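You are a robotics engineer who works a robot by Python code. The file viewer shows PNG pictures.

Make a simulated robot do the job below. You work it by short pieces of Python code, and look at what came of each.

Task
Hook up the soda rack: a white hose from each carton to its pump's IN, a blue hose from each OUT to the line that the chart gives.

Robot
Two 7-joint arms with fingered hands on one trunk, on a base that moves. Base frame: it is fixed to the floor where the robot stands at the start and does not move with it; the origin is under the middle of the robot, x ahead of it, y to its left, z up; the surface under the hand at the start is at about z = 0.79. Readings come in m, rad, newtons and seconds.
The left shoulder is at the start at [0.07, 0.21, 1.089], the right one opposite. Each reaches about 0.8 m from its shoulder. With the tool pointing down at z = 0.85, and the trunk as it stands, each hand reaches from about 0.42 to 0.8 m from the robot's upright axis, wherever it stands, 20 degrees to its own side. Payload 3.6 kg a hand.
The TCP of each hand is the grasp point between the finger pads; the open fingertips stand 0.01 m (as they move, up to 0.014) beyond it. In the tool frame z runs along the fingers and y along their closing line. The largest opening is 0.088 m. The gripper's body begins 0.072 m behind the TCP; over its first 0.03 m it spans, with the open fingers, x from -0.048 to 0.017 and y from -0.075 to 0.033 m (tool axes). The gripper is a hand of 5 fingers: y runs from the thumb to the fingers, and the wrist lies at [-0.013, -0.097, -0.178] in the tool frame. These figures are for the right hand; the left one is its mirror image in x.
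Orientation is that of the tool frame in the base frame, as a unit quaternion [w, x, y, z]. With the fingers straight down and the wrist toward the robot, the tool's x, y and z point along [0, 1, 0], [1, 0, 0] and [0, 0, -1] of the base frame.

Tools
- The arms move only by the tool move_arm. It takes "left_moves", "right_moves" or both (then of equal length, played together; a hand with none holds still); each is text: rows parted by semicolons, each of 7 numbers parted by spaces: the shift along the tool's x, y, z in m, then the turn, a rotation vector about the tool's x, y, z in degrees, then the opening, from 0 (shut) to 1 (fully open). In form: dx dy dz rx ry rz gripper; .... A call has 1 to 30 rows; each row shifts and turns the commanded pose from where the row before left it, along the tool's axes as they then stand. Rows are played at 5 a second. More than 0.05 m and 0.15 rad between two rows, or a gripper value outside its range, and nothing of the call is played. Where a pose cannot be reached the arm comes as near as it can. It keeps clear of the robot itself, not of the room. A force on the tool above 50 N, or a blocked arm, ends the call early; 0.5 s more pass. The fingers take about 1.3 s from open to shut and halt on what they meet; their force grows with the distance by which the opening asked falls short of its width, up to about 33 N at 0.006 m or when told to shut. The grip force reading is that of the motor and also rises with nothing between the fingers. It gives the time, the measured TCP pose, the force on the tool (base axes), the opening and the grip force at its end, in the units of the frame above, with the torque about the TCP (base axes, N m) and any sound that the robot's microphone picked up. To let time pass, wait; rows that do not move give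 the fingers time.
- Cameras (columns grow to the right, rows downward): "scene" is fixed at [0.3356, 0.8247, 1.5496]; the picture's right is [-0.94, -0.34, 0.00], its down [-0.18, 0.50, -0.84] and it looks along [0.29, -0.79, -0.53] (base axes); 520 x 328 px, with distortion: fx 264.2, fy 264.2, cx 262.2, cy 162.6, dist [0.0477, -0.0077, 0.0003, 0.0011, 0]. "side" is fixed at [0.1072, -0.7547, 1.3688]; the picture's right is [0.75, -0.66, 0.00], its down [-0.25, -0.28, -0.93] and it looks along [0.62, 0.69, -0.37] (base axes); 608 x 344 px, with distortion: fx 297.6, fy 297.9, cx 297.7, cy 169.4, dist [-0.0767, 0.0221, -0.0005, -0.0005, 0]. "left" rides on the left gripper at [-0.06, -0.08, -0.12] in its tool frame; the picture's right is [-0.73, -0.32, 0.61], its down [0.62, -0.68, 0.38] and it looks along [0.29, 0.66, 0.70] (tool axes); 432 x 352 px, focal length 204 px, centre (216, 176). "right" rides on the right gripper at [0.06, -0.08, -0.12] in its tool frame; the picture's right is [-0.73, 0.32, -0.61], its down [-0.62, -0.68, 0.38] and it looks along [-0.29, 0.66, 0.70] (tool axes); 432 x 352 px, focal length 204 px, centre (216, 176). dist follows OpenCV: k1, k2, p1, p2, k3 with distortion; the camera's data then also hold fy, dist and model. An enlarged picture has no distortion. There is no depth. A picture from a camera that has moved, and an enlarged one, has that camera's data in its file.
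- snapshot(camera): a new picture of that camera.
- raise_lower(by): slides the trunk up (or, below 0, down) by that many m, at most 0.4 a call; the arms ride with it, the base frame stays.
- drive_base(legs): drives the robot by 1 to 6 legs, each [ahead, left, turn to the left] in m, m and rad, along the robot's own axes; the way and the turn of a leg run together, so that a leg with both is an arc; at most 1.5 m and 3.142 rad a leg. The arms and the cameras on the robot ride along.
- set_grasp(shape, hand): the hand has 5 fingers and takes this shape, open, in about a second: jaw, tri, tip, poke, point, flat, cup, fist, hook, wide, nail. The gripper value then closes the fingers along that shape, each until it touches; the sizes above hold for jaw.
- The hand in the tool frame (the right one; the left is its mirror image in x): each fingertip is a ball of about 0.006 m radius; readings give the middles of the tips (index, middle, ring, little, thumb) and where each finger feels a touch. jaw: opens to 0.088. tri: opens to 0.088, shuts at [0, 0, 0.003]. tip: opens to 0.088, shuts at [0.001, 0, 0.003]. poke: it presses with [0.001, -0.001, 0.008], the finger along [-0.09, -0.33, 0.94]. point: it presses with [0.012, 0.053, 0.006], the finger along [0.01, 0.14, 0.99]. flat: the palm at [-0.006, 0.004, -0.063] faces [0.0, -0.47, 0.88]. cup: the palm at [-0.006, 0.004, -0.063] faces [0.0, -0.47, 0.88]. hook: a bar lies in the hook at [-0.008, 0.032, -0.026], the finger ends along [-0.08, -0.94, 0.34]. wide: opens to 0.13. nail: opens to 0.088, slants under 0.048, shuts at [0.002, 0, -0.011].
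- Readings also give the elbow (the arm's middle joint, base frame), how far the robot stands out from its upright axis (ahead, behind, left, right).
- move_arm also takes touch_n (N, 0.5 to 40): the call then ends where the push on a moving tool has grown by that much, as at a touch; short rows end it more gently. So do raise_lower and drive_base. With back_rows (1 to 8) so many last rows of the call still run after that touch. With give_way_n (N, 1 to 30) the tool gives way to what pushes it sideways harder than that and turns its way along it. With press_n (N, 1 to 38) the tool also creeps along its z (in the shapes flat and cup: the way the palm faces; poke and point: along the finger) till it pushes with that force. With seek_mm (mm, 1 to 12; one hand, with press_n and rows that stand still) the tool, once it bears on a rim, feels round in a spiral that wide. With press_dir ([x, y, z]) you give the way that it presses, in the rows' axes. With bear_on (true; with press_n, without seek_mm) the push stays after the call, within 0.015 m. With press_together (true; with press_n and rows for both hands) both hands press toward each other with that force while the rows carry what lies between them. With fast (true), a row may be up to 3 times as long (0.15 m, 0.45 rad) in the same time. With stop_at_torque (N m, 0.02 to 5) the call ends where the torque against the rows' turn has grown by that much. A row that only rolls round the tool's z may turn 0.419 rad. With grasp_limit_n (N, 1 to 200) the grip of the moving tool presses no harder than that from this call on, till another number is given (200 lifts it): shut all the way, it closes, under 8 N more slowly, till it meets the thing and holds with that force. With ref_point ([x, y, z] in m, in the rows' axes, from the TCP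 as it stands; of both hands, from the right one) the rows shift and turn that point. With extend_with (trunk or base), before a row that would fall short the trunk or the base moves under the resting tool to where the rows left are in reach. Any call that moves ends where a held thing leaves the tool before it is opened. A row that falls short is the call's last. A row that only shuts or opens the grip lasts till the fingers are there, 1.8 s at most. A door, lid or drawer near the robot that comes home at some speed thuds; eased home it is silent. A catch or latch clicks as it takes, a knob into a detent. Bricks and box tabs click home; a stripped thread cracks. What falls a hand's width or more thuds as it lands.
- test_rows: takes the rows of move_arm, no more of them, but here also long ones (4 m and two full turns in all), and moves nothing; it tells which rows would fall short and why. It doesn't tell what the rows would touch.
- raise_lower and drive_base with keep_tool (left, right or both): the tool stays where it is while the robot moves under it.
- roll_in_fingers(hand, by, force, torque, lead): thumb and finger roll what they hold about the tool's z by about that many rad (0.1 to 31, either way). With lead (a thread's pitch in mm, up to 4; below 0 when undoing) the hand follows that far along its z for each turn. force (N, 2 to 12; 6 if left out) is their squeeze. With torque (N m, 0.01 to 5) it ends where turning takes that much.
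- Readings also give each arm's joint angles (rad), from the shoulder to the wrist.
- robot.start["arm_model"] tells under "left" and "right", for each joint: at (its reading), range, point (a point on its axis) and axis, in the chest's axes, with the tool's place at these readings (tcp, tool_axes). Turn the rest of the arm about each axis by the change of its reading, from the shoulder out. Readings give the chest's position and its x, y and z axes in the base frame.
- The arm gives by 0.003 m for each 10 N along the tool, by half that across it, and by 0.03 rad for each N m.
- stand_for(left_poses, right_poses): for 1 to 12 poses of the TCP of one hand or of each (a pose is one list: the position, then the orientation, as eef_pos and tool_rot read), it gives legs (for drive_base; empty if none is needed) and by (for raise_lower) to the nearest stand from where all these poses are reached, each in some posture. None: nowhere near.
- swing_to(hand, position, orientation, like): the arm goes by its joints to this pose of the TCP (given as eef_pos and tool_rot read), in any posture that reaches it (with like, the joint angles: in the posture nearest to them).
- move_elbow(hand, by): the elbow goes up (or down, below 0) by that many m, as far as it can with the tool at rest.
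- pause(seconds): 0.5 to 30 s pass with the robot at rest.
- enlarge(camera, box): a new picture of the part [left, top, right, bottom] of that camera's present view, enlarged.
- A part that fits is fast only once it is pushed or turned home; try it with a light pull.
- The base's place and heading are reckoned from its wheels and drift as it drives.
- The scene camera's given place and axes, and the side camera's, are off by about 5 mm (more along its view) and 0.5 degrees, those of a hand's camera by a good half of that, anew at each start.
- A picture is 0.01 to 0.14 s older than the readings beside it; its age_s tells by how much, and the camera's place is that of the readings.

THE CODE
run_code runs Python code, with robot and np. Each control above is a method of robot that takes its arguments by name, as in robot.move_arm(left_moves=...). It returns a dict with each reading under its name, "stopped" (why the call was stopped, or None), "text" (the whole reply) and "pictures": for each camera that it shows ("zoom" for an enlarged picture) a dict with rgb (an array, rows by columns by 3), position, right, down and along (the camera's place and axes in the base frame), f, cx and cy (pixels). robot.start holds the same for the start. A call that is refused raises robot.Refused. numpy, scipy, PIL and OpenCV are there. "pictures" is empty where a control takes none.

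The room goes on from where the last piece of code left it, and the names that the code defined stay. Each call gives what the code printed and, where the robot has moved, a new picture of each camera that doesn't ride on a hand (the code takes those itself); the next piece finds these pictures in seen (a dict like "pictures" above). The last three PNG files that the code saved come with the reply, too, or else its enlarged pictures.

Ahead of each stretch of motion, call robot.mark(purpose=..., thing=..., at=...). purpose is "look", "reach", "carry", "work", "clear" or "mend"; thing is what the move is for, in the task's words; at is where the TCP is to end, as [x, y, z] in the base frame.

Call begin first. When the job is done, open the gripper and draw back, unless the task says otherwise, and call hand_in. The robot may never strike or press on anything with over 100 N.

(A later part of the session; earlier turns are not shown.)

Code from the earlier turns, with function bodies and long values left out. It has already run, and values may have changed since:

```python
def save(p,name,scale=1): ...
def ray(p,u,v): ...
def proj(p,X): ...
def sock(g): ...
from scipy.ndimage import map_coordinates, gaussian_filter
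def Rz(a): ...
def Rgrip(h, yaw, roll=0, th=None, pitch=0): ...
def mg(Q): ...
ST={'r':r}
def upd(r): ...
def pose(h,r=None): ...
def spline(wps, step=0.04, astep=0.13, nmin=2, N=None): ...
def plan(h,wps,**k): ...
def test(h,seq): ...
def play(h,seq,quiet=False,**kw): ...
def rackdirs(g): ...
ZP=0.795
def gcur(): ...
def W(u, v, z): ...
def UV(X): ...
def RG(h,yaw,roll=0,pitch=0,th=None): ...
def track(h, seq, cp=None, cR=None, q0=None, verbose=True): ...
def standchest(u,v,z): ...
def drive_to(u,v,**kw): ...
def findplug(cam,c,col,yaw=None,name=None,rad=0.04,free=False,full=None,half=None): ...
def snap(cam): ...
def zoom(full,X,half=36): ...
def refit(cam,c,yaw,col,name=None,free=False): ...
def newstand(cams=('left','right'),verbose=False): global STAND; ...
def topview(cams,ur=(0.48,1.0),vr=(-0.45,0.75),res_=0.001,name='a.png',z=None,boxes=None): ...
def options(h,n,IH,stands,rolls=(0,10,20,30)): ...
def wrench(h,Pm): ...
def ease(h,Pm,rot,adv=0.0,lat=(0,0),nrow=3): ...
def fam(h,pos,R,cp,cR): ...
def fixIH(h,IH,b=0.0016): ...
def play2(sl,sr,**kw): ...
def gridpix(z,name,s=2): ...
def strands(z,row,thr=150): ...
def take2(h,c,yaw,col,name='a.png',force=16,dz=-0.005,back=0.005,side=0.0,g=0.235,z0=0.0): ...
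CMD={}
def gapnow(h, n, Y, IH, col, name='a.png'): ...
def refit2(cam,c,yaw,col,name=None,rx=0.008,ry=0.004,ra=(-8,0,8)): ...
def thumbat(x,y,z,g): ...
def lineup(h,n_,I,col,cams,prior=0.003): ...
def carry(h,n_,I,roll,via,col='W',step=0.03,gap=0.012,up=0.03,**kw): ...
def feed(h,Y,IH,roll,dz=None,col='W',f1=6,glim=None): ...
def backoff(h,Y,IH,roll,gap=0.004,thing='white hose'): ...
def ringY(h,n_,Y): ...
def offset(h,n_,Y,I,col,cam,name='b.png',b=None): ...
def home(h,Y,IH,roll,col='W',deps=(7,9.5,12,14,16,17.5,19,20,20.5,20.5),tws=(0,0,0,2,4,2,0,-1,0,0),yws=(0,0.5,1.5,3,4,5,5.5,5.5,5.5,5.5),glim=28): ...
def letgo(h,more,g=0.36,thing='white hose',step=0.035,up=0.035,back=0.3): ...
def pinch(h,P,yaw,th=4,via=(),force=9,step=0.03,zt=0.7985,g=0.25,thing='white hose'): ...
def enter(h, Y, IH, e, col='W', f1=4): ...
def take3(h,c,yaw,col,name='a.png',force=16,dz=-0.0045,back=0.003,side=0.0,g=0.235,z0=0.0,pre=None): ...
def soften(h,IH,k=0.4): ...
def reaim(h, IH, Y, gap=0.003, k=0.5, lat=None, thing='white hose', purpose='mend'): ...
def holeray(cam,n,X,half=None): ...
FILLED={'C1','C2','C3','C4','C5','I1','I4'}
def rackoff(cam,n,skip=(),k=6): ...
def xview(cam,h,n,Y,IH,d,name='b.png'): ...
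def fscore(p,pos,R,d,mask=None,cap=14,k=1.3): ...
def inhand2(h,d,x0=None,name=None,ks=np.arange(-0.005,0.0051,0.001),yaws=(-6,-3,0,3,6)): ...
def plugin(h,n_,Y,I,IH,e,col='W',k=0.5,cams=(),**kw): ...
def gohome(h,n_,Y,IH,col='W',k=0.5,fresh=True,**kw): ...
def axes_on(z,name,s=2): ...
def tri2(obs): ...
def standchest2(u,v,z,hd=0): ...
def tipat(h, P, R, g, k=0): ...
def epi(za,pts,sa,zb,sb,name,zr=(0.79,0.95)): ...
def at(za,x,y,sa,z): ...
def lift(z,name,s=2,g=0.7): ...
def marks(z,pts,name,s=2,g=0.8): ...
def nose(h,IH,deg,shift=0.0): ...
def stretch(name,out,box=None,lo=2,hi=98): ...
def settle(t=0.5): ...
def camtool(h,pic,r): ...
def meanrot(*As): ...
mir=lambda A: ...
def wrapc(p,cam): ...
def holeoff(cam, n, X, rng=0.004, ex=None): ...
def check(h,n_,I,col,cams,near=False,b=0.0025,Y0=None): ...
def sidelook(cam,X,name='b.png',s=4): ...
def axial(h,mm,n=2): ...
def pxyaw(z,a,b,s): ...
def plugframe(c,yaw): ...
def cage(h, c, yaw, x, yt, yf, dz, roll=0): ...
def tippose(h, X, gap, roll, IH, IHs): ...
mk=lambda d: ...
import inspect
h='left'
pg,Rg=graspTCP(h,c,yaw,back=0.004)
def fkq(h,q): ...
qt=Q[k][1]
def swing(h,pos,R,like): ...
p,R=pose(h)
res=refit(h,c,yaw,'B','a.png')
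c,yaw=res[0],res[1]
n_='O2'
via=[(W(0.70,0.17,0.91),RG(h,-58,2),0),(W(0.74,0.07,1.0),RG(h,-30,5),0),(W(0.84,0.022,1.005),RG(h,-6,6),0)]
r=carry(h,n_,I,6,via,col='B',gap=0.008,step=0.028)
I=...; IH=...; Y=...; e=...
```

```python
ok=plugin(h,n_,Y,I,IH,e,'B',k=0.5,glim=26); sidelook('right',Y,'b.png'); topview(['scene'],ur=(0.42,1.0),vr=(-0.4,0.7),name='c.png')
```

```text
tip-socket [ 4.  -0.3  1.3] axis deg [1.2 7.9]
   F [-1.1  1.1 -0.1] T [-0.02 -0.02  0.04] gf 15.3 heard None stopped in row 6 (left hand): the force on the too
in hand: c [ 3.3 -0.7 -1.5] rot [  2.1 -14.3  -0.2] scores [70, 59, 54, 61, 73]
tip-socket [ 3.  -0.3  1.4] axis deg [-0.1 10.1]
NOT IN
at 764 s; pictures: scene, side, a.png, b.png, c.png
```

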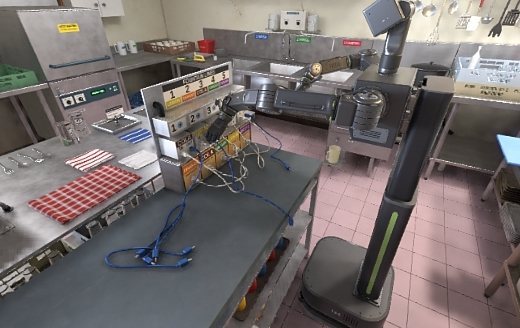

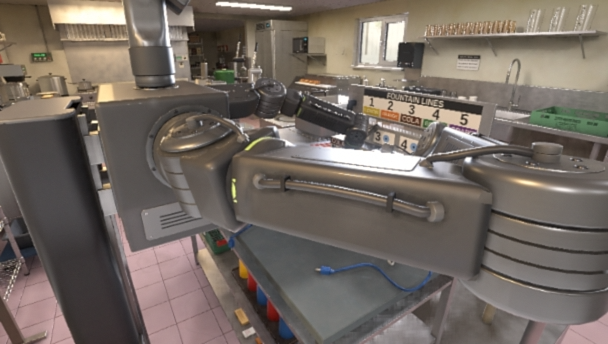

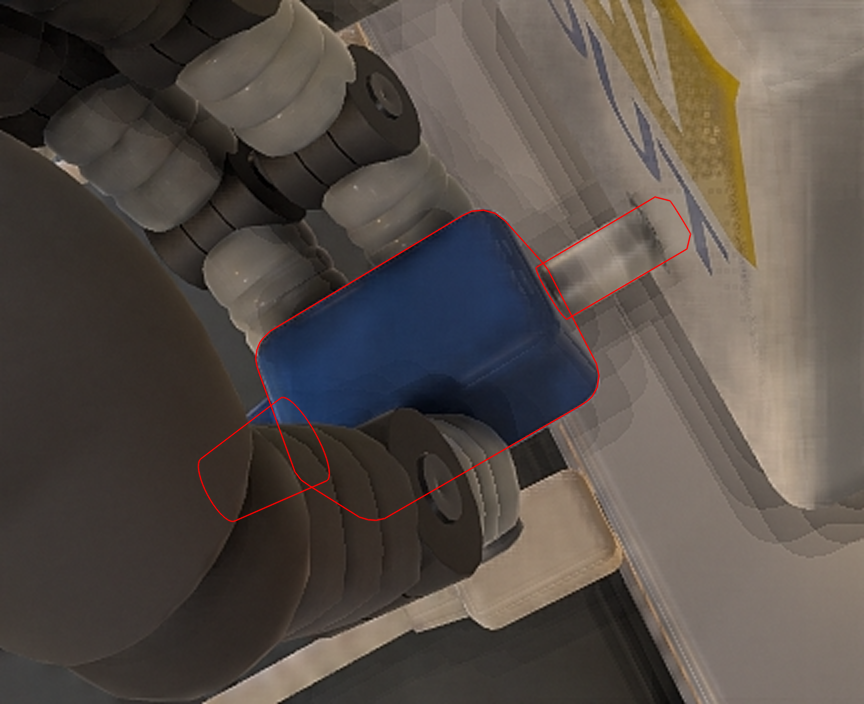

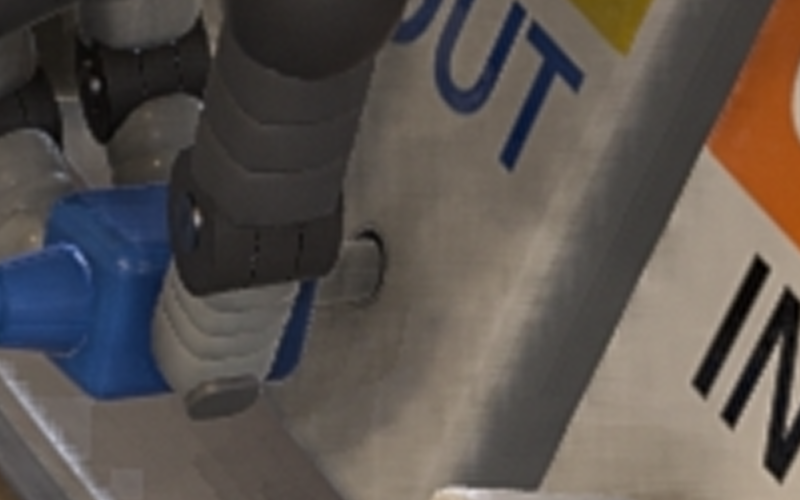

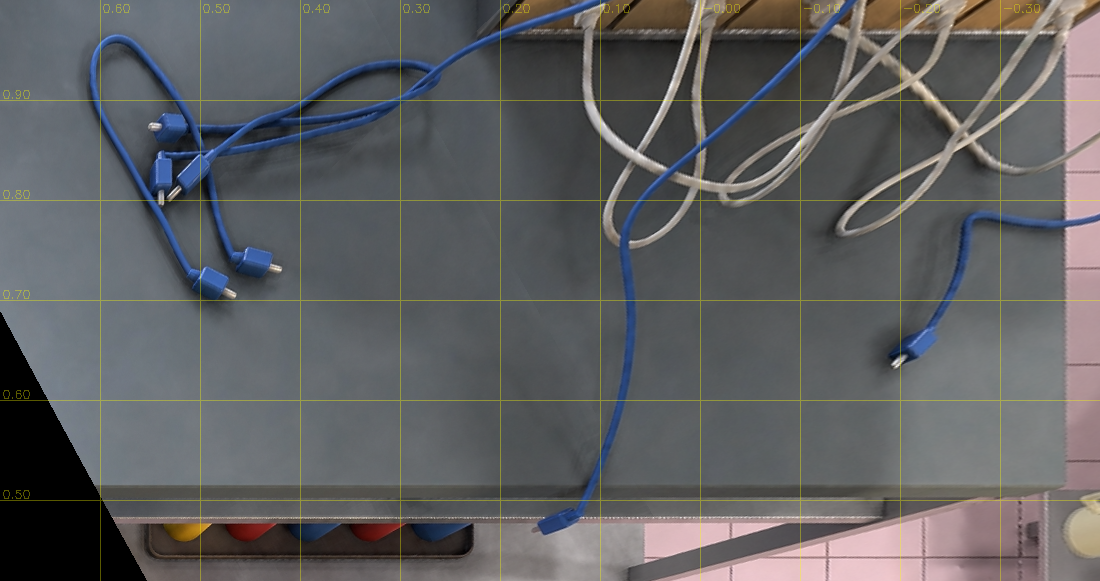

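```python
DEPS=dict(deps=(5,7,9.5,12,14,16,17.5,19,20,20.5,20.5),tws=(0,0,0,0,2,4,2,0,-1,0,0),yws=(0,0,0.5,1.5,3,4,5,5.5,5.5,5.5,5.5))
ok=gohome(h,n_,Y,IH,'B',k=0.5,glim=26,**DEPS); sidelook('right',Y,'b.png')
```

```text
camera over by 6.6 tilt 2.6
   F [-14.1   1.4   1.9] T [ 0.02  0.06 -0.04] gf 26.4 heard None  t 766.2
   M [ 0.016  0.047 -0.062] cam u 0.9848
   gap 3.4 side -0.6 yaw 2.6
NO SNAP
at 766 s; pictures: scene, side, a.png, b.png
```

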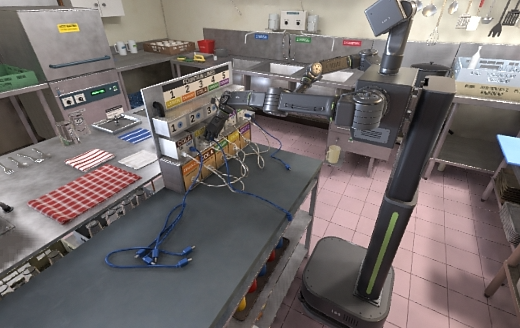

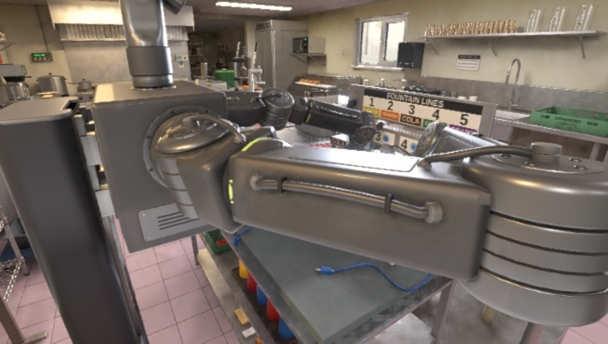

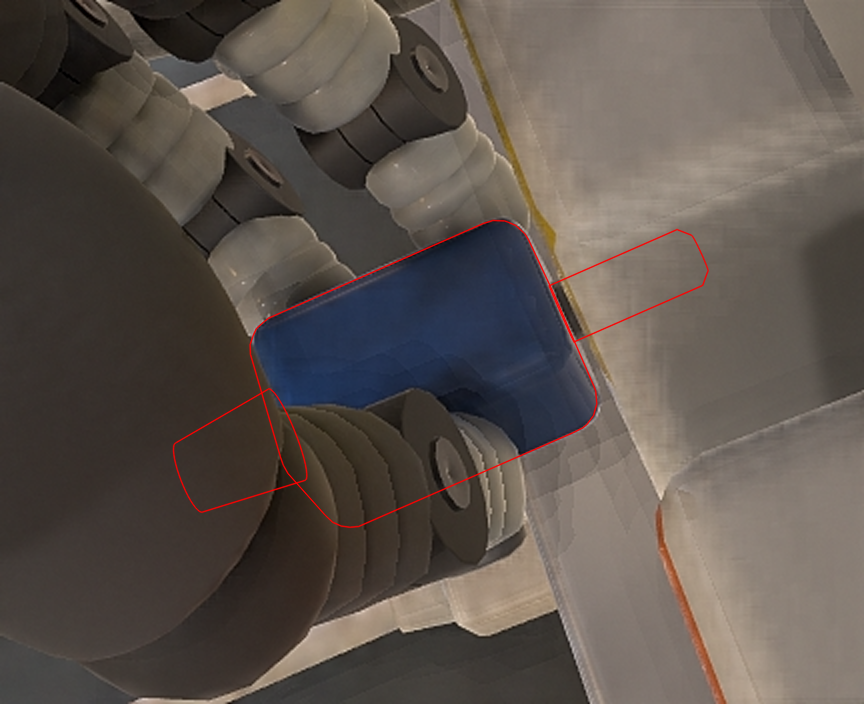

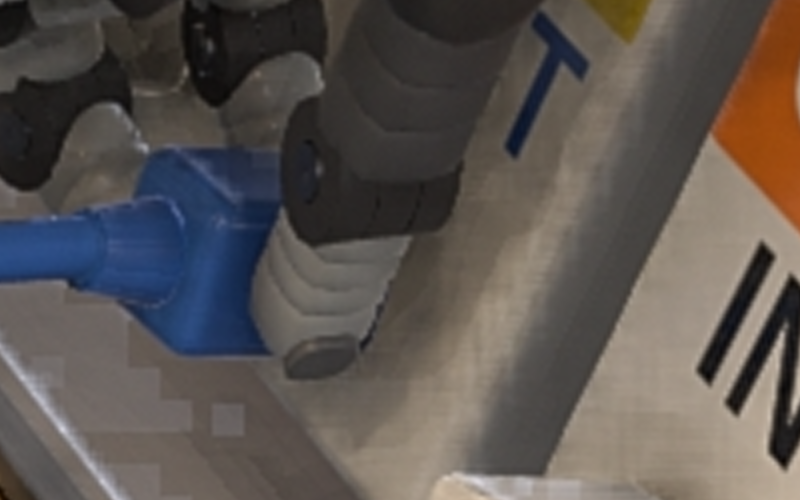

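```python
r=ST['r']; p,R=pose(h); A=Rz(-gcur()[2])
print([(A@(p+R@np.array(t)-Y)*1000).round(1) for t in r[h+'_fingertips']]); print([None if t is None else (A@(p+R@np.array(t)-Y)*1000).round(1) for t in r.get(h+'_touch',[])])
print(wrench(h,Y+rackdirs(gcur())[0]*0.005))
```

```text
[array([-8.2, 11.7,  3.6]), array([-26.7,  11. ,  -4. ]), array([-55.1,  -2.7,  46.7]), array([-65.6,  -3.2,  46.9]), array([-17. , -11.4,   2.2])]
[array([-8.2,  8.3,  2.2]), array([-26.3,   7.4,  -3.9]), None, None, array([-17.7,  -8.1,   0.8])]
(array([-14.0754,   1.3502,   1.9   ]), array([ 0.0159,  0.0471, -0.0617]))
at 766 s; pictures: none, as the robot has not moved
```

```python
nn=rackdirs(gcur())[0]; Pm=Y+nn*0.005
r=ease(h,Pm,np.array([0,-0.5,-2.5]),adv=3.2,lat=(0.3,0.3),nrow=2); gapnow(h,n_,Y,soften(h,IH,0.5),'B'); print(UV(snap(h)['position']))
```

```text
F [-21.7   1.9  -2.5] M [-0.031  0.007  0.128] heard snap [[-9, 8, 5], [13, 8, 2], None, None, [5, -10, 1]]
   gap 1.4 side -1.6 yaw 1.4
[ 0.9823 -0.0544  1.1357]
at 767 s; pictures: scene, side, a.png
```

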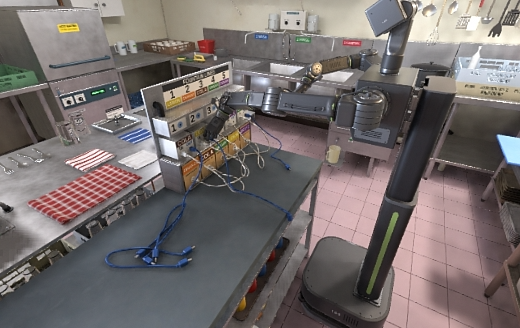

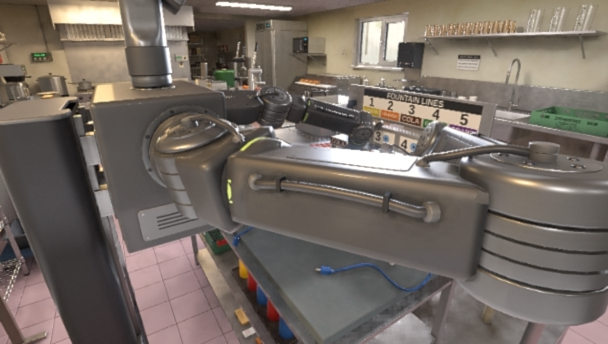

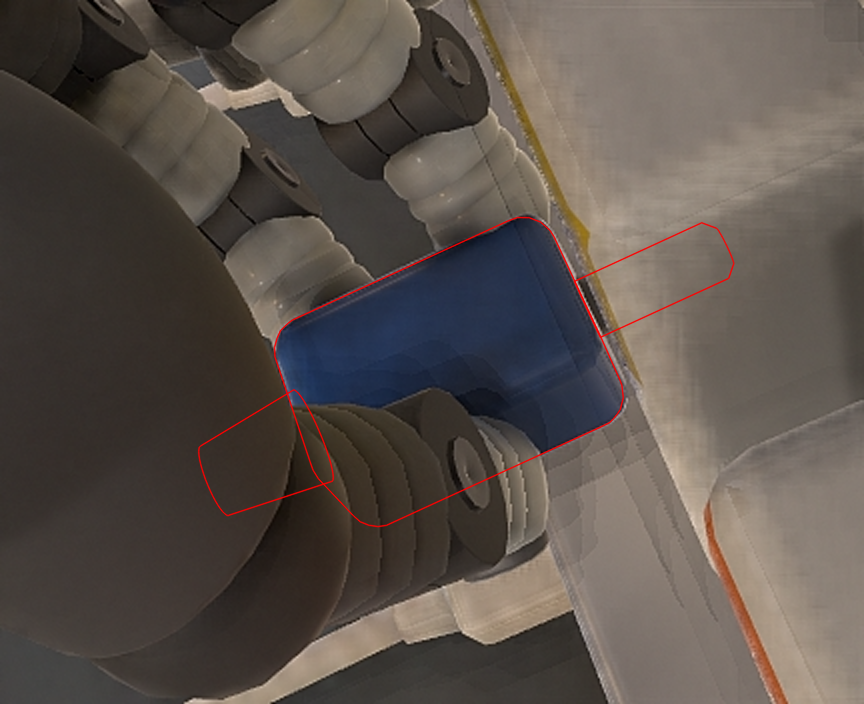

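```python
FILLED.add('O2')
r=ease(h,Pm,np.array([0,0,1.7]),adv=0.6,lat=(0.3,-0.5),nrow=2); gapnow(h,n_,Y,soften(h,IH,0.5),'B'); print(UV(snap(h)['position'])); sidelook('right',Y,'b.png')
```

```text
F [-21.7   2.4   0.3] M [0.022 0.048 0.101] heard None [[-9, 7, 6], [14, 8, 1], None, None, [5, -10, 2]]
   gap 1.5 side -1.5 yaw 1.8
[ 0.9845 -0.0524  1.1364]
at 768 s; pictures: scene, side, a.png, b.png
```

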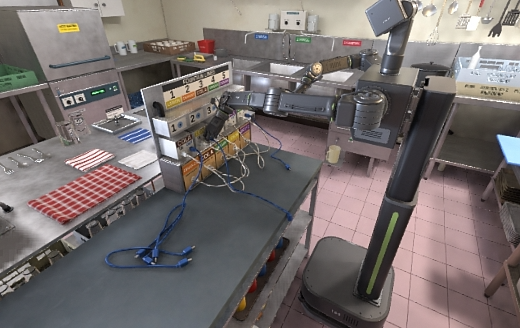

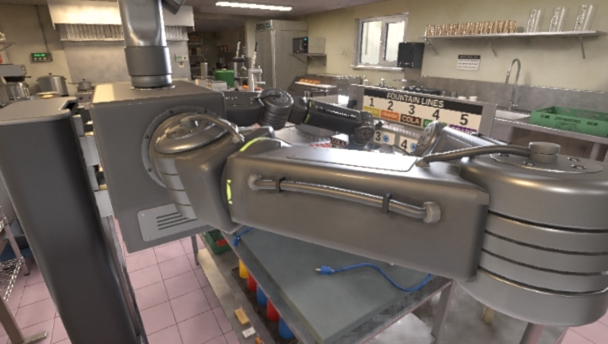

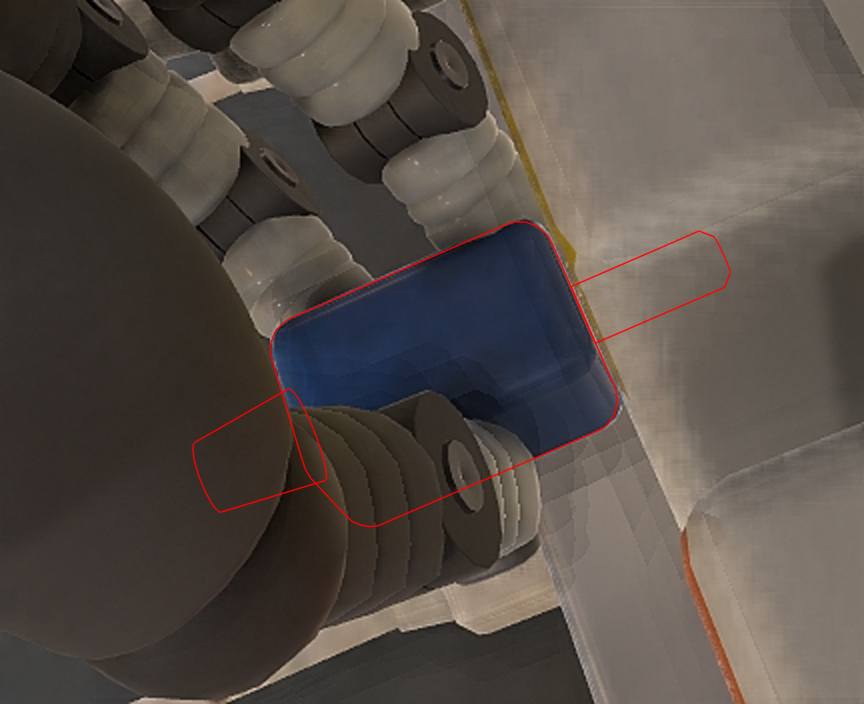

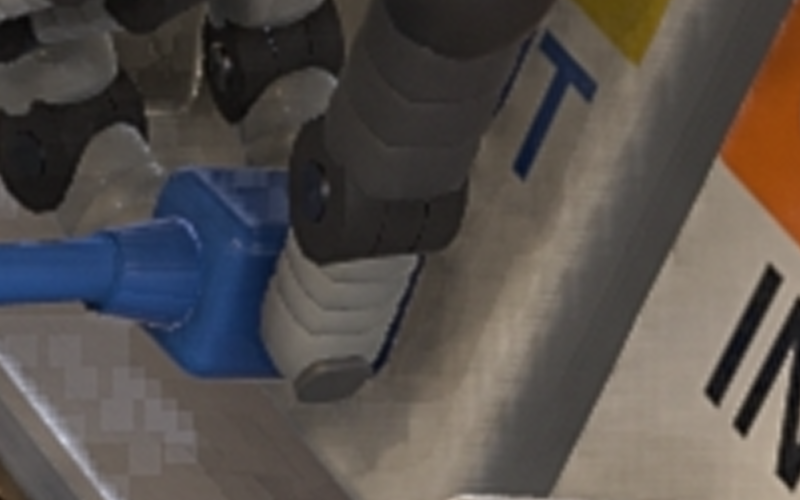

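```python
fs=snap('scene'); fr=snap('right'); fd=snap('side')
zs=zoom(fs,W(0.6,0.1,0.8),52); marks(zs,[],'a.png',2); zd=zoom(fd,W(0.55,0.1,0.79),50); marks(zd,[],'b.png',2); zr=zoom(fr,W(0.6,0.1,0.8),80); marks(zr,[],'c.png',2)
```

```text
at 768 s; pictures: a.png, b.png, c.png
```

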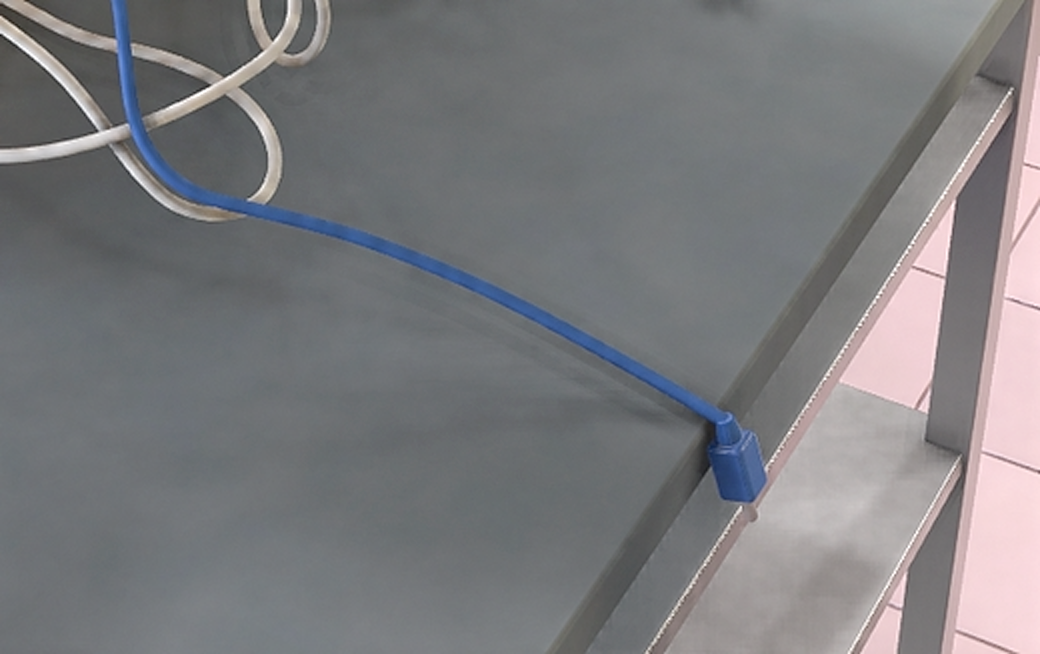

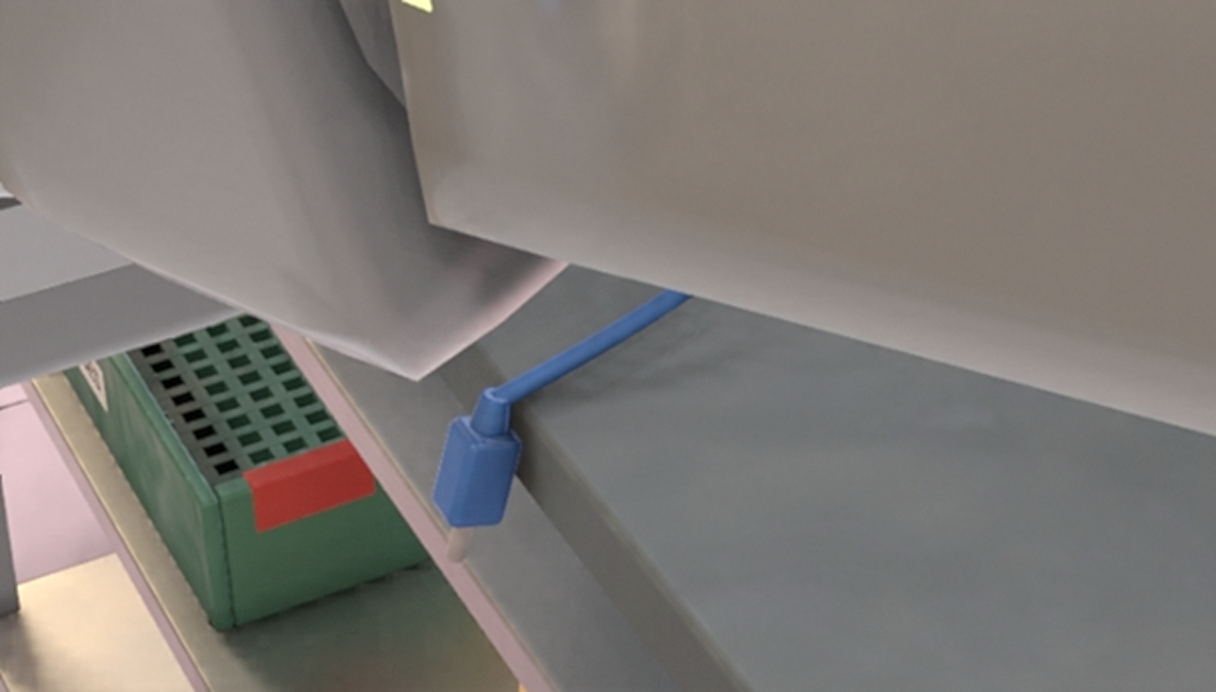

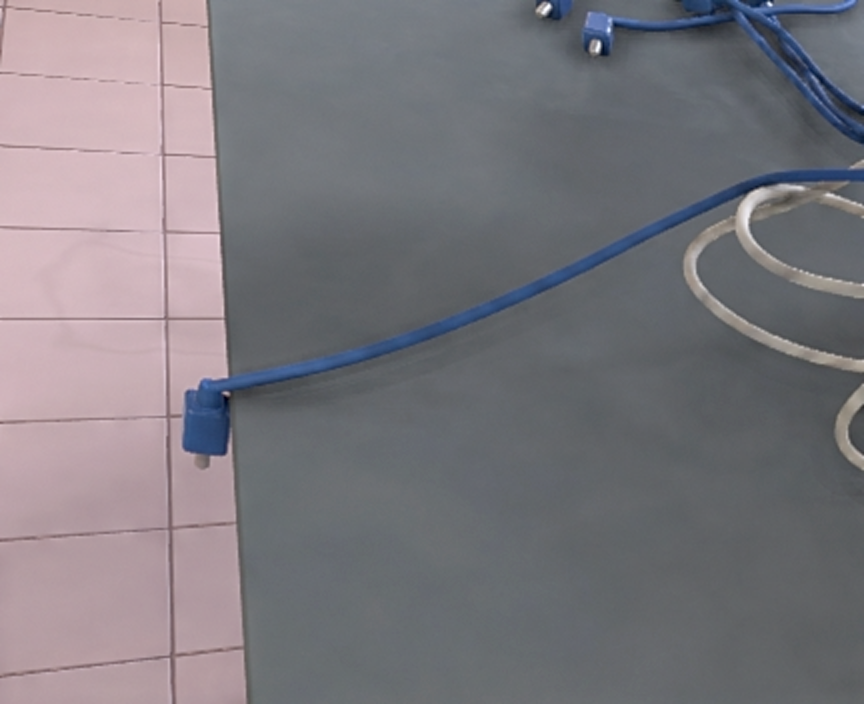

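```python
from scipy.ndimage import distance_transform_edt
def bluemask(z):
    a=z['rgb'].astype(float); return (a[...,2]>1.35*a[...,0]+6)&(a[...,2]>1.12*a[...,1])
def hose3d(za,pts,sa,zb,zr=(0.785,1.05)):
    D=distance_transform_edt(bluemask(zb)); Da=distance_transform_edt(bluemask(za)); out=[]
    for x,y in pts:
        x,y=x/sa,y/sa; yy,xx=np.mgrid[-4:5,-4:5]; w=map_coordinates(Da,[y+yy,x+xx],order=1)-0.05*np.hypot(xx,yy); w=np.clip(w-w.max()+0.7,0,None); x,y=x+(w*xx).sum()/w.sum(),y+(w*yy).sum()/w.sum()
        o,d=ray(za,x,y); zs_=np.arange(*zr,0.0005); X=o+d*((zs_-o[2])/d[2])[:,None]; q=proj(zb,X); s=map_coordinates(D,[q[:,1],q[:,0]],order=1,cval=0)
        lab,n=ndimage.label(s>0.6); c=[UV(X[lab==i].mean(0)).round(3).tolist() for i in range(1,n+1)]; print((round(x*sa),round(y*sa)),c); out.append(c)
    return out
from scipy import ndimage
o=hose3d(zs,[(125,70),(150,165),(200,198),(280,217),(380,243),(470,283),(560,328),(640,372),(715,412)],2,zr)
```

```text
(125, 70) [[0.785, 0.125, 0.891], [0.743, 0.179, 0.94]]
(155, 162) [[0.755, 0.147, 0.868], [0.714, 0.202, 0.92]]
(200, 194) [[0.735, 0.145, 0.857], [0.698, 0.196, 0.906], [0.693, 0.203, 0.913], [0.686, 0.211, 0.921]]
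(279, 215) [[0.703, 0.132, 0.849]]
(380, 245) [[0.664, 0.116, 0.837]]
(470, 281) [[0.626, 0.105, 0.825]]
(559, 326) [[0.587, 0.098, 0.811]]
(640, 371) [[0.55, 0.095, 0.8]]
(721, 419) [[0.512, 0.095, 0.79]]
at 768 s; pictures: none, as the robot has not moved
```

```python
R0=Rgrip('left',0).T; IHl0=(R0@np.array([0.004,0,-0.003]),R0)
options('left','L1',IHl0,[(0.246,v,z) for v in(-0.185,-0.1,-0.03) for z in(1.25,1.3,1.345)],rolls=(0,10,20))
for vb in (-0.185,-0.1,-0.03):
  for z in (1.25,1.3):
    cp_,cR_=standchest(0.246,vb,z); print(vb,z,[round(fam('left',W(*P),RG('left',y,0,th=np.radians(t)),cp_,cR_),2) for P,y,t in [((0.585,0.098,0.812),-170,-12),((0.585,0.098,0.812),-170,0),((0.66,0.22,0.88),-172,4),((0.675,0.29,0.805),-175,4),((0.595,0.266,0.8),-100,27),((0.595,0.266,0.8),-130,27)]])
```

```text
(0.246, -0.185, 1.25) {0: [0.16, 0.21], 10: [0.22, 0.25], 20: [0.29, 0.21]}
(0.246, -0.185, 1.3) {0: [0.2, 0.25], 10: [0.27, 0.24], 20: [0.32, 0.22]}
(0.246, -0.185, 1.345) {0: [0.21, 0.21], 10: [0.31, 0.21], 20: [0.38, 0.19]}
(0.246, -0.1, 1.25) {0: [0.13, 0.15], 10: [0.19, 0.21], 20: [0.25, 0.26]}
(0.246, -0.1, 1.3) {0: [0.15, 0.19], 10: [0.23, 0.25], 20: [0.31, 0.26]}
(0.246, -0.1, 1.345) {0: [0.17, 0.18], 10: [0.25, 0.22], 20: [0.32, 0.24]}
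(0.246, -0.03, 1.25) {0: [0.09, -5], 10: [0.17, 0.11], 20: [0.24, 0.22]}
(0.246, -0.03, 1.3) {0: [0.12, -5], 10: [0.2, 0.18], 20: [0.28, 0.23]}
(0.246, -0.03, 1.345) {0: [0.13, -5], 10: [0.21, 0.14], 20: [0.29, 0.2]}
-0.185 1.25 [0.56, 0.67, 0.39, 0.12, 0.09, 0.34]
-0.185 1.3 [0.72, 0.83, 0.39, -9, 0.28, 0.29]
-0.1 1.25 [0.45, 0.55, 0.54, 0.39, 0.22, 0.41]
-0.1 1.3 [0.61, 0.71, 0.59, 0.35, 0.45, 0.4]
-0.03 1.25 [0.41, 0.51, 0.65, 0.54, 0.3, 0.55]
-0.03 1.3 [0.57, 0.67, 0.72, 0.5, 0.54, 0.52]
at 768 s; pictures: none, as the robot has not moved
```

```python
Rl=RG(h,-168,0,th=np.radians(-8))
r=letgo(h,[(W(0.86,0.0,1.06),RG(h,-14,2,th=np.radians(24)),0.3),(W(0.73,0.0,1.03),RG(h,-75,0,th=np.radians(12)),0.28),(W(0.63,0.012,0.92),RG(h,-135,0,th=np.radians(0)),0.25),(W(0.59,0.014,0.835),Rl,0.25)],thing='blue hose')
if r:
    robot.mark(purpose='mend',thing='blue hose',at=W(0.59,0.098,0.812).round(3).tolist())
    upd(robot.raise_lower(by=0.045)); drive_to(0.246,-0.1); newstand()
    fl=snap('left'); marks(zoom(fl,W(0.587,0.098,0.811),110),[W(0.587,0.098,0.811),W(0.55,0.095,0.8),W(0.626,0.105,0.825)],'a.png',2)
    save(zoom(snap('right'),sock(gcur())['O2'],40),'c.png',1.5); fs=snap('scene'); zs=zoom(fs,W(0.6,0.1,0.8),52); marks(zs,[W(0.587,0.098,0.811)],'b.png',1.5)
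```

```text
margins [9, 9, 16, 14, 15, 16, 15, 17, 19, 21, 23, 25, 28, 32, 28, 24, 22, 20, 20, 20, 21, 22, 24, 27, 30, 30, 34, 36] max step 0.28 end [ 1.35  1.2  -2.2   2.1   1.11 -0.28 -0.38]
l t774.9 at [0.5863 0.0176 0.8322] F [-0.2 -0.6 -0.5] w 0.0234 gf 0.1 q [ 1.38  1.22 -2.24  2.13  1.04 -0.27 -0.33] chest z 1.24 
   off aim [-3.1  4.2 -2.8] [ 0.17 -0.26 -0.49]
drove [0.001 0.086] 0 now [ 0.248 -0.096  1.289] hd -0.0102 [0.2213, -0.1296, -0.163] t 777.5 
left ['O4']
right ['L1', 'L2', 'L3', 'L4']
stand 8 rack moved [ 0.7  0.3 -1.1] base at [ 0.248 -0.097  1.289]
at 778 s; pictures: scene, side, a.png, c.png, b.png
```

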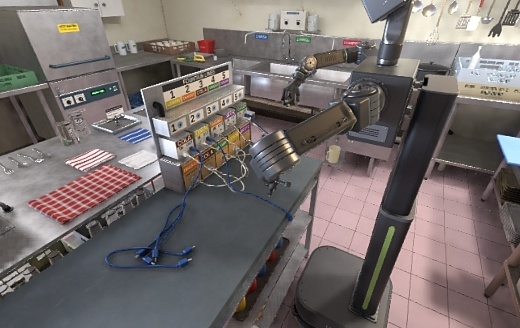

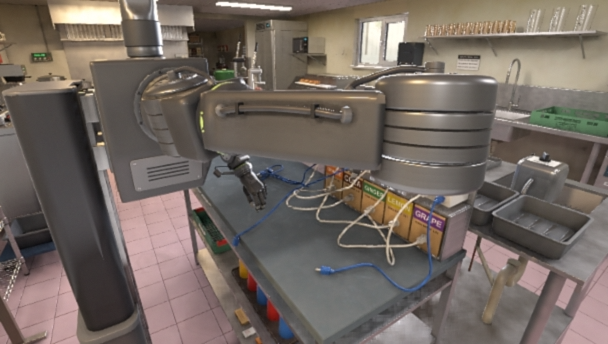

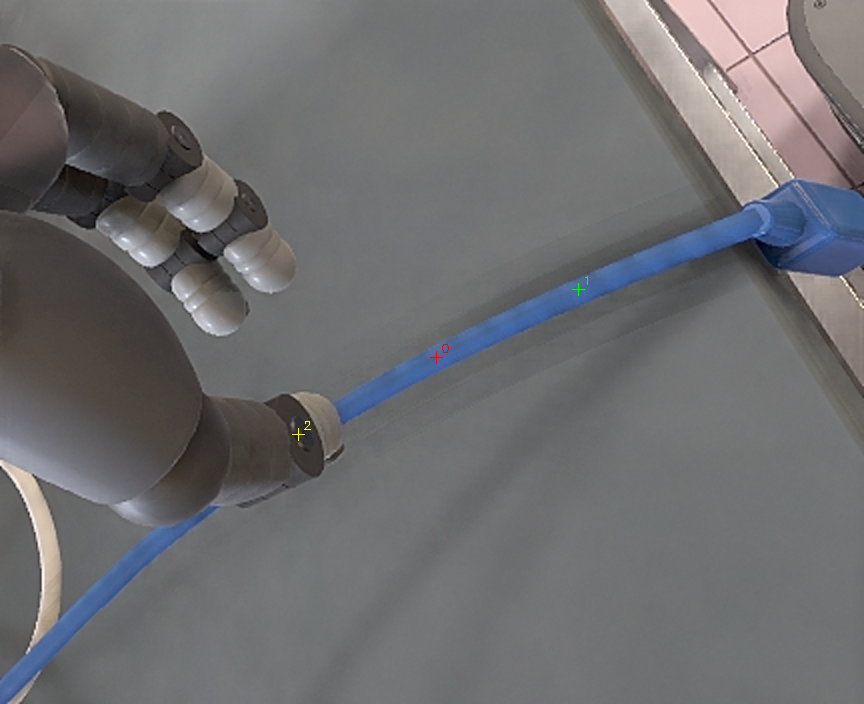

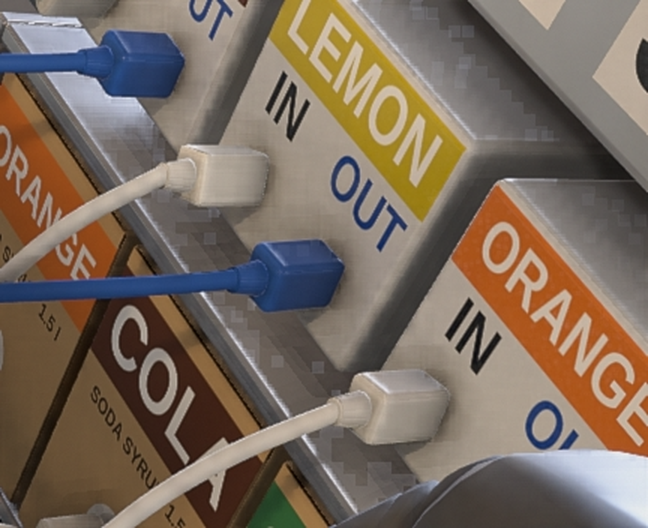

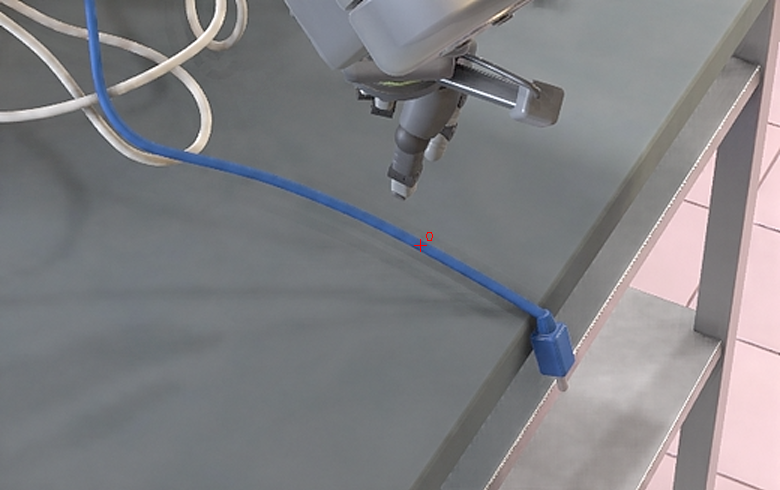

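```python
Rl=RG(h,-172,0,th=np.radians(-14)); pl=W(0.587,0.098,0.811)-Rl@np.array([0,-0.001,0.002])
seq=plan(h,[(pl-Rl[:,2]*0.015,Rl,0.22),(pl,Rl,0.2)],step=0.02)+[(pl,Rl,0.2),(pl,Rl,0.0),(pl,Rl,0.0)]; print(test(h,seq)[:30])
robot.mark(purpose='mend',thing='blue hose',at=pl.round(3).tolist()); r=play(h,seq,grasp_limit_n=7); print(r[h+'_fingertips']); CMD[h]=pl
save(zoom(snap(h),pl,60),'a.png',2)
```

```text
every row is in reach
left fin
l t781.6 at [0.5877 0.0929 0.8155] F [ 0.2 -0.3  1.8] w 0.0 gf 6.8 q [ 0.96  1.13 -1.95  1.97  0.61 -0.21 -0.15] chest z 1.288 
   off aim [ 0.4 -4.1  2.6] [ 0.1  -0.25  0.12]
[[-0.0084, 0.0037, 0.0046], [0.0079, 0.0024, 0.0046], [0.021, -0.0052, -0.0544], [0.0298, -0.0054, -0.0583], [0.0, -0.0101, 0.0041]]
at 782 s; pictures: scene, side, a.png
```

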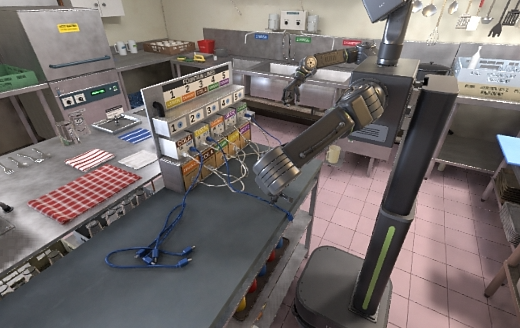

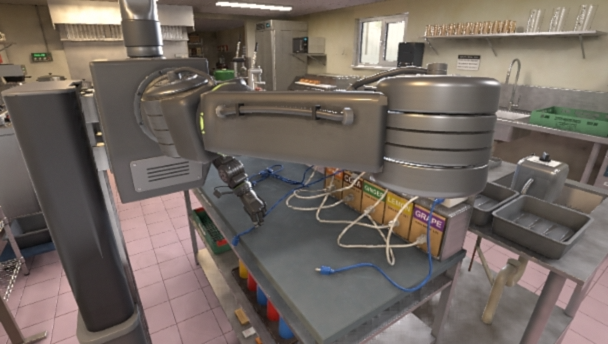

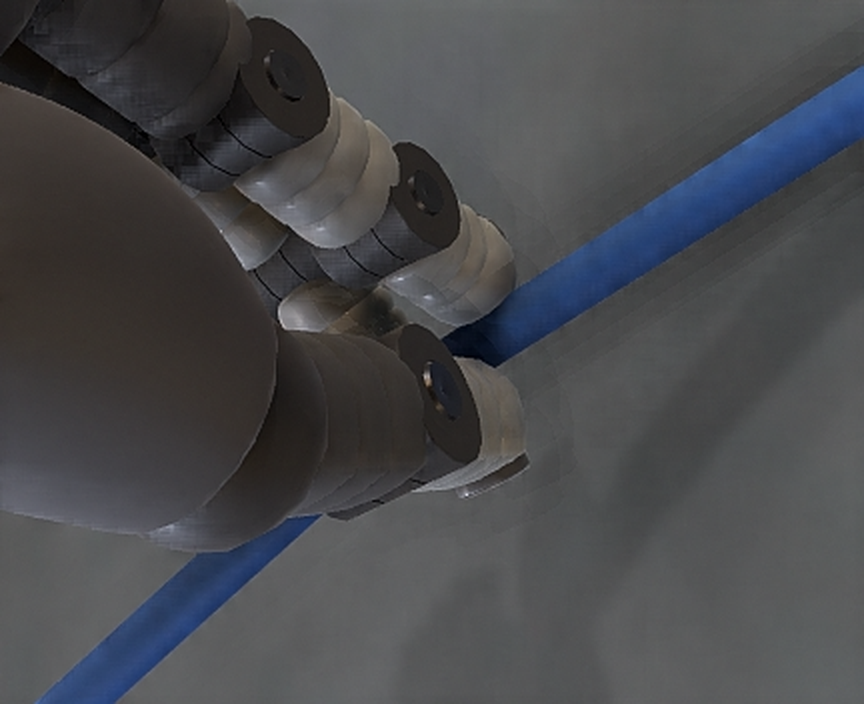

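```python
p,R=pose(h); pend=W(0.675,0.285,0.805)
robot.mark(purpose='mend',thing='blue hose',at=pend.round(3).tolist())
seq=spline([(p,R,0),(W(0.588,0.098,0.86),RG(h,-172,0,th=np.radians(-4)),0),(W(0.61,0.125,0.885),RG(h,-174,0,th=np.radians(4)),0),(W(0.665,0.195,0.882),RG(h,-176,0,th=np.radians(4)),0)],step=0.018); track(h,seq); print(test(h,seq)[:30])
r=play(h,seq); print(r[h+'_fingertips']); save(snap(h),'a.png',2); fs=snap('scene'); zs=zoom(fs,W(0.62,0.19,0.83),52); marks(zs,[],'b.png',1.5)
```

```text
margins [53, 51, 49, 51, 56, 62, 68, 67, 66, 64, 61, 58] max step 0.28 end [ 1.27  1.14 -1.93  1.54  2.27 -0.82 -1.55]
every row is in reach
left fin
l t785.0 at [0.6656 0.1953 0.8819] F [ 0.4 -0.5  0.2] w 0.0 gf 7.4 q [ 1.33  1.14 -2.    1.55  2.31 -0.8  -1.58] chest z 1.285 
   off aim [ 0.6  0.3 -0.1] [-0.07 -0.21 -0.02]
[[-0.0084, 0.0037, 0.0046], [0.0079, 0.0024, 0.0046], [0.0207, -0.0033, -0.0545], [0.0307, -0.0051, -0.0582], [0.0, -0.0101, 0.0041]]
at 786 s; pictures: scene, side, a.png, b.png
```

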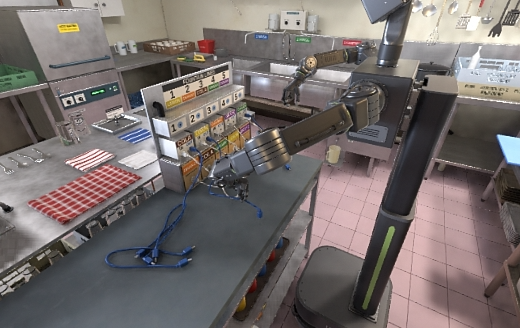

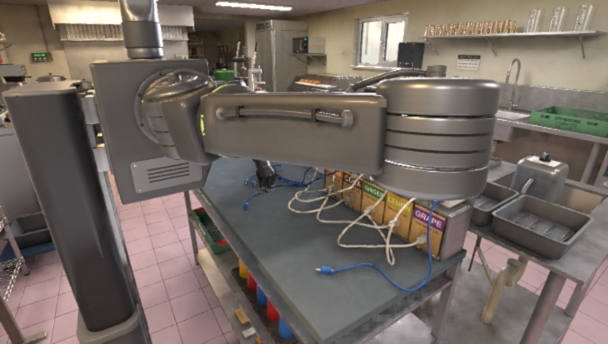

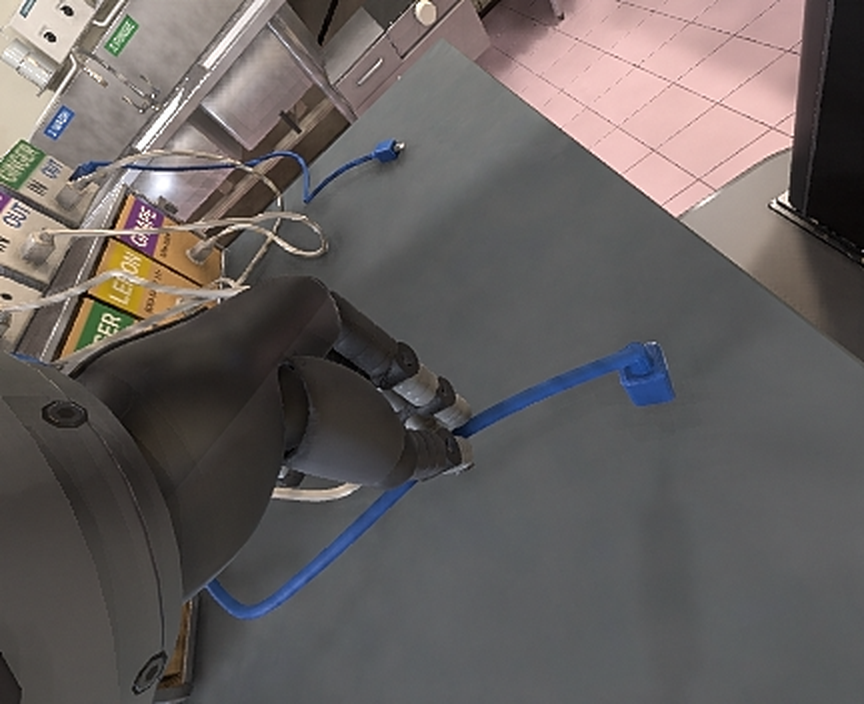

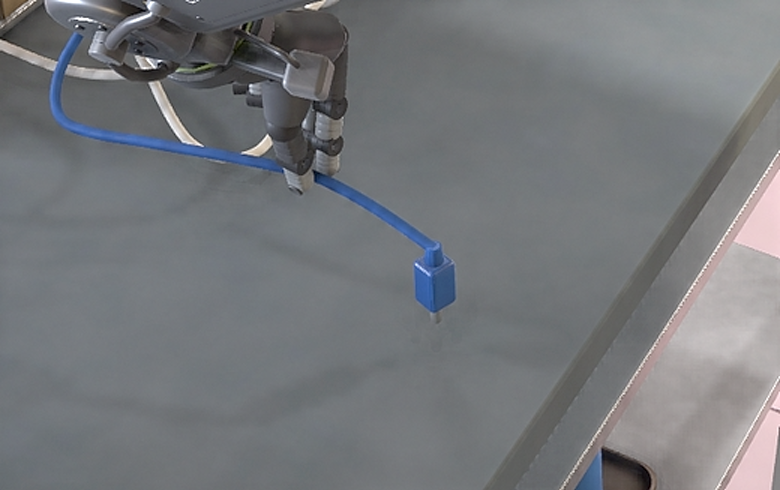

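```python
p,R=pose(h); Re=RG(h,-186,0,th=np.radians(0))
seq=spline([(p,R,0),(W(0.672,0.21,0.86),RG(h,-177,0,th=np.radians(3)),0),(W(0.68,0.245,0.838),RG(h,-181,0,th=np.radians(2)),0),(W(0.682,0.28,0.807),Re,0)],step=0.014); track(h,seq); print(test(h,seq)[:30])
r=play(h,seq); save(snap(h),'a.png',2); fs=snap('scene'); zs=zoom(fs,W(0.64,0.27,0.80),52); marks(zs,[],'b.png',1.5)
```

```text
margins [57, 55, 51, 48, 44, 41, 38, 35, 33, 31] max step 0.08 end [ 1.08  0.96 -1.91  0.96  2.54 -1.05 -2.17]
every row is in reach
left fin
l t788.4 at [0.6825 0.2807 0.8072] F [-0.1 -0.1 -0.1] w 0.0 gf 7.4 q [ 1.05  0.95 -1.86  0.95  2.51 -1.05 -2.16] chest z 1.288 
   off aim [0.6 0.6 0.2] [0.36 0.07 0.21]
at 788 s; pictures: scene, side, a.png, b.png
```

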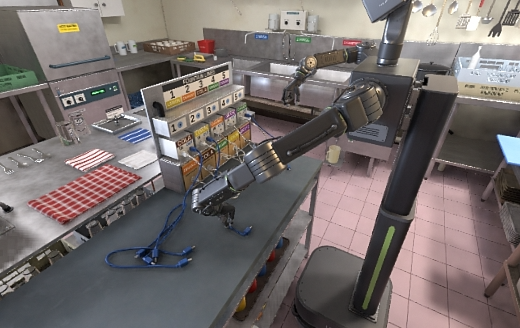

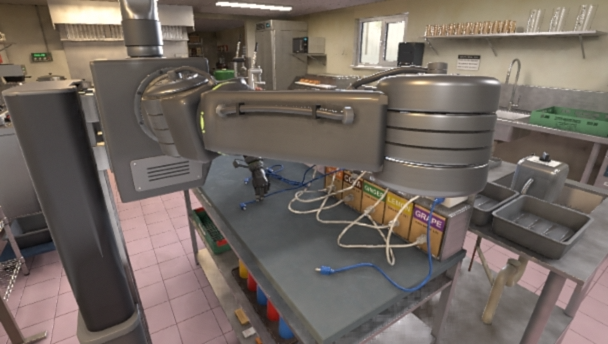

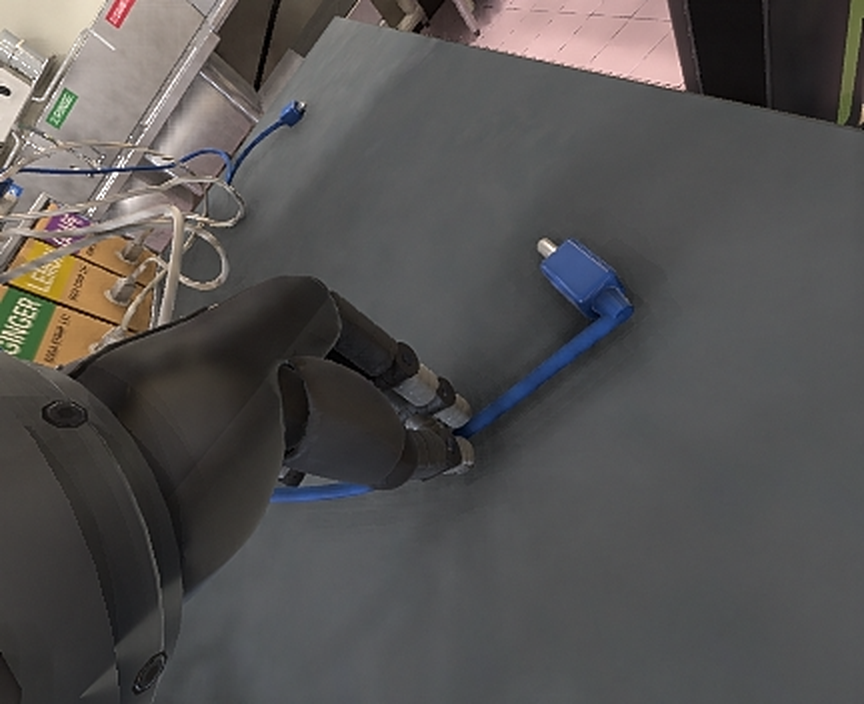

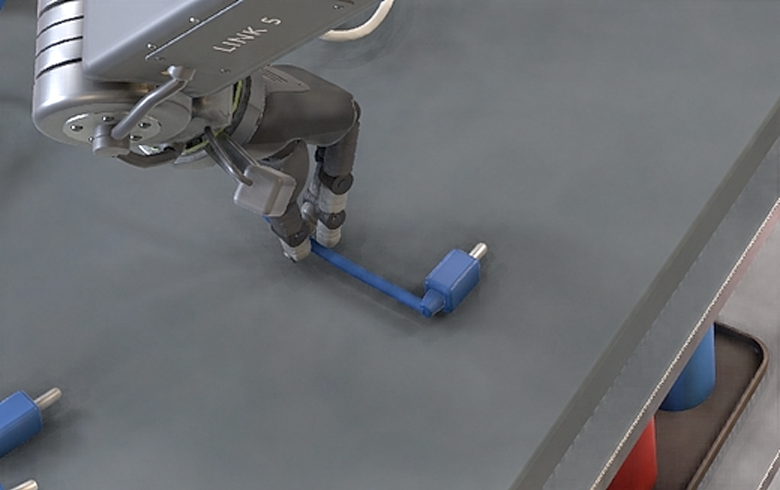

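```python
p,R=pose(h); robot.mark(purpose='clear',thing='blue hose',at=(p+[0,0,0.025]).round(3).tolist())
r=play(h,[(p,R,0),(p,R,0.3),(p,R,0.3),(p+[0,0,0.01],R,0.33),(p+[0,0,0.022],R,0.35)]); save(snap(h),'a.png',2); fs=snap('scene'); zs=zoom(fs,W(0.64,0.27,0.80),52); marks(zs,[],'b.png',1.5)
c,yaw=findplug('scene',W(0.6,0.26,ZP),'B'); c,yaw=findplug('left',c,'B',yaw=yaw,name='c.png',free=True)
```

```text
l t790.3 at [0.682  0.2814 0.8264] F [-0.7 -0.7 -0.2] w 0.0307 gf 0.1 q [ 1.1   1.01 -1.86  1.04  2.47 -1.05 -2.1 ] chest z 1.288 
   off aim [-0.4  0.8 -2.8] [-0.    0.   -0.11]
plug B scene [0.6087 0.3004 0.7987] yaw -119.0 moved [14.8 38.6  0. ] score 53 
plug B left [0.6108 0.2999 0.801 ] yaw -118.3 moved [ 2.  -0.9  2.3] score 61 roll,pitch [0.4 0.7] score 62
at 790 s; pictures: scene, side, a.png, b.png, c.png
```

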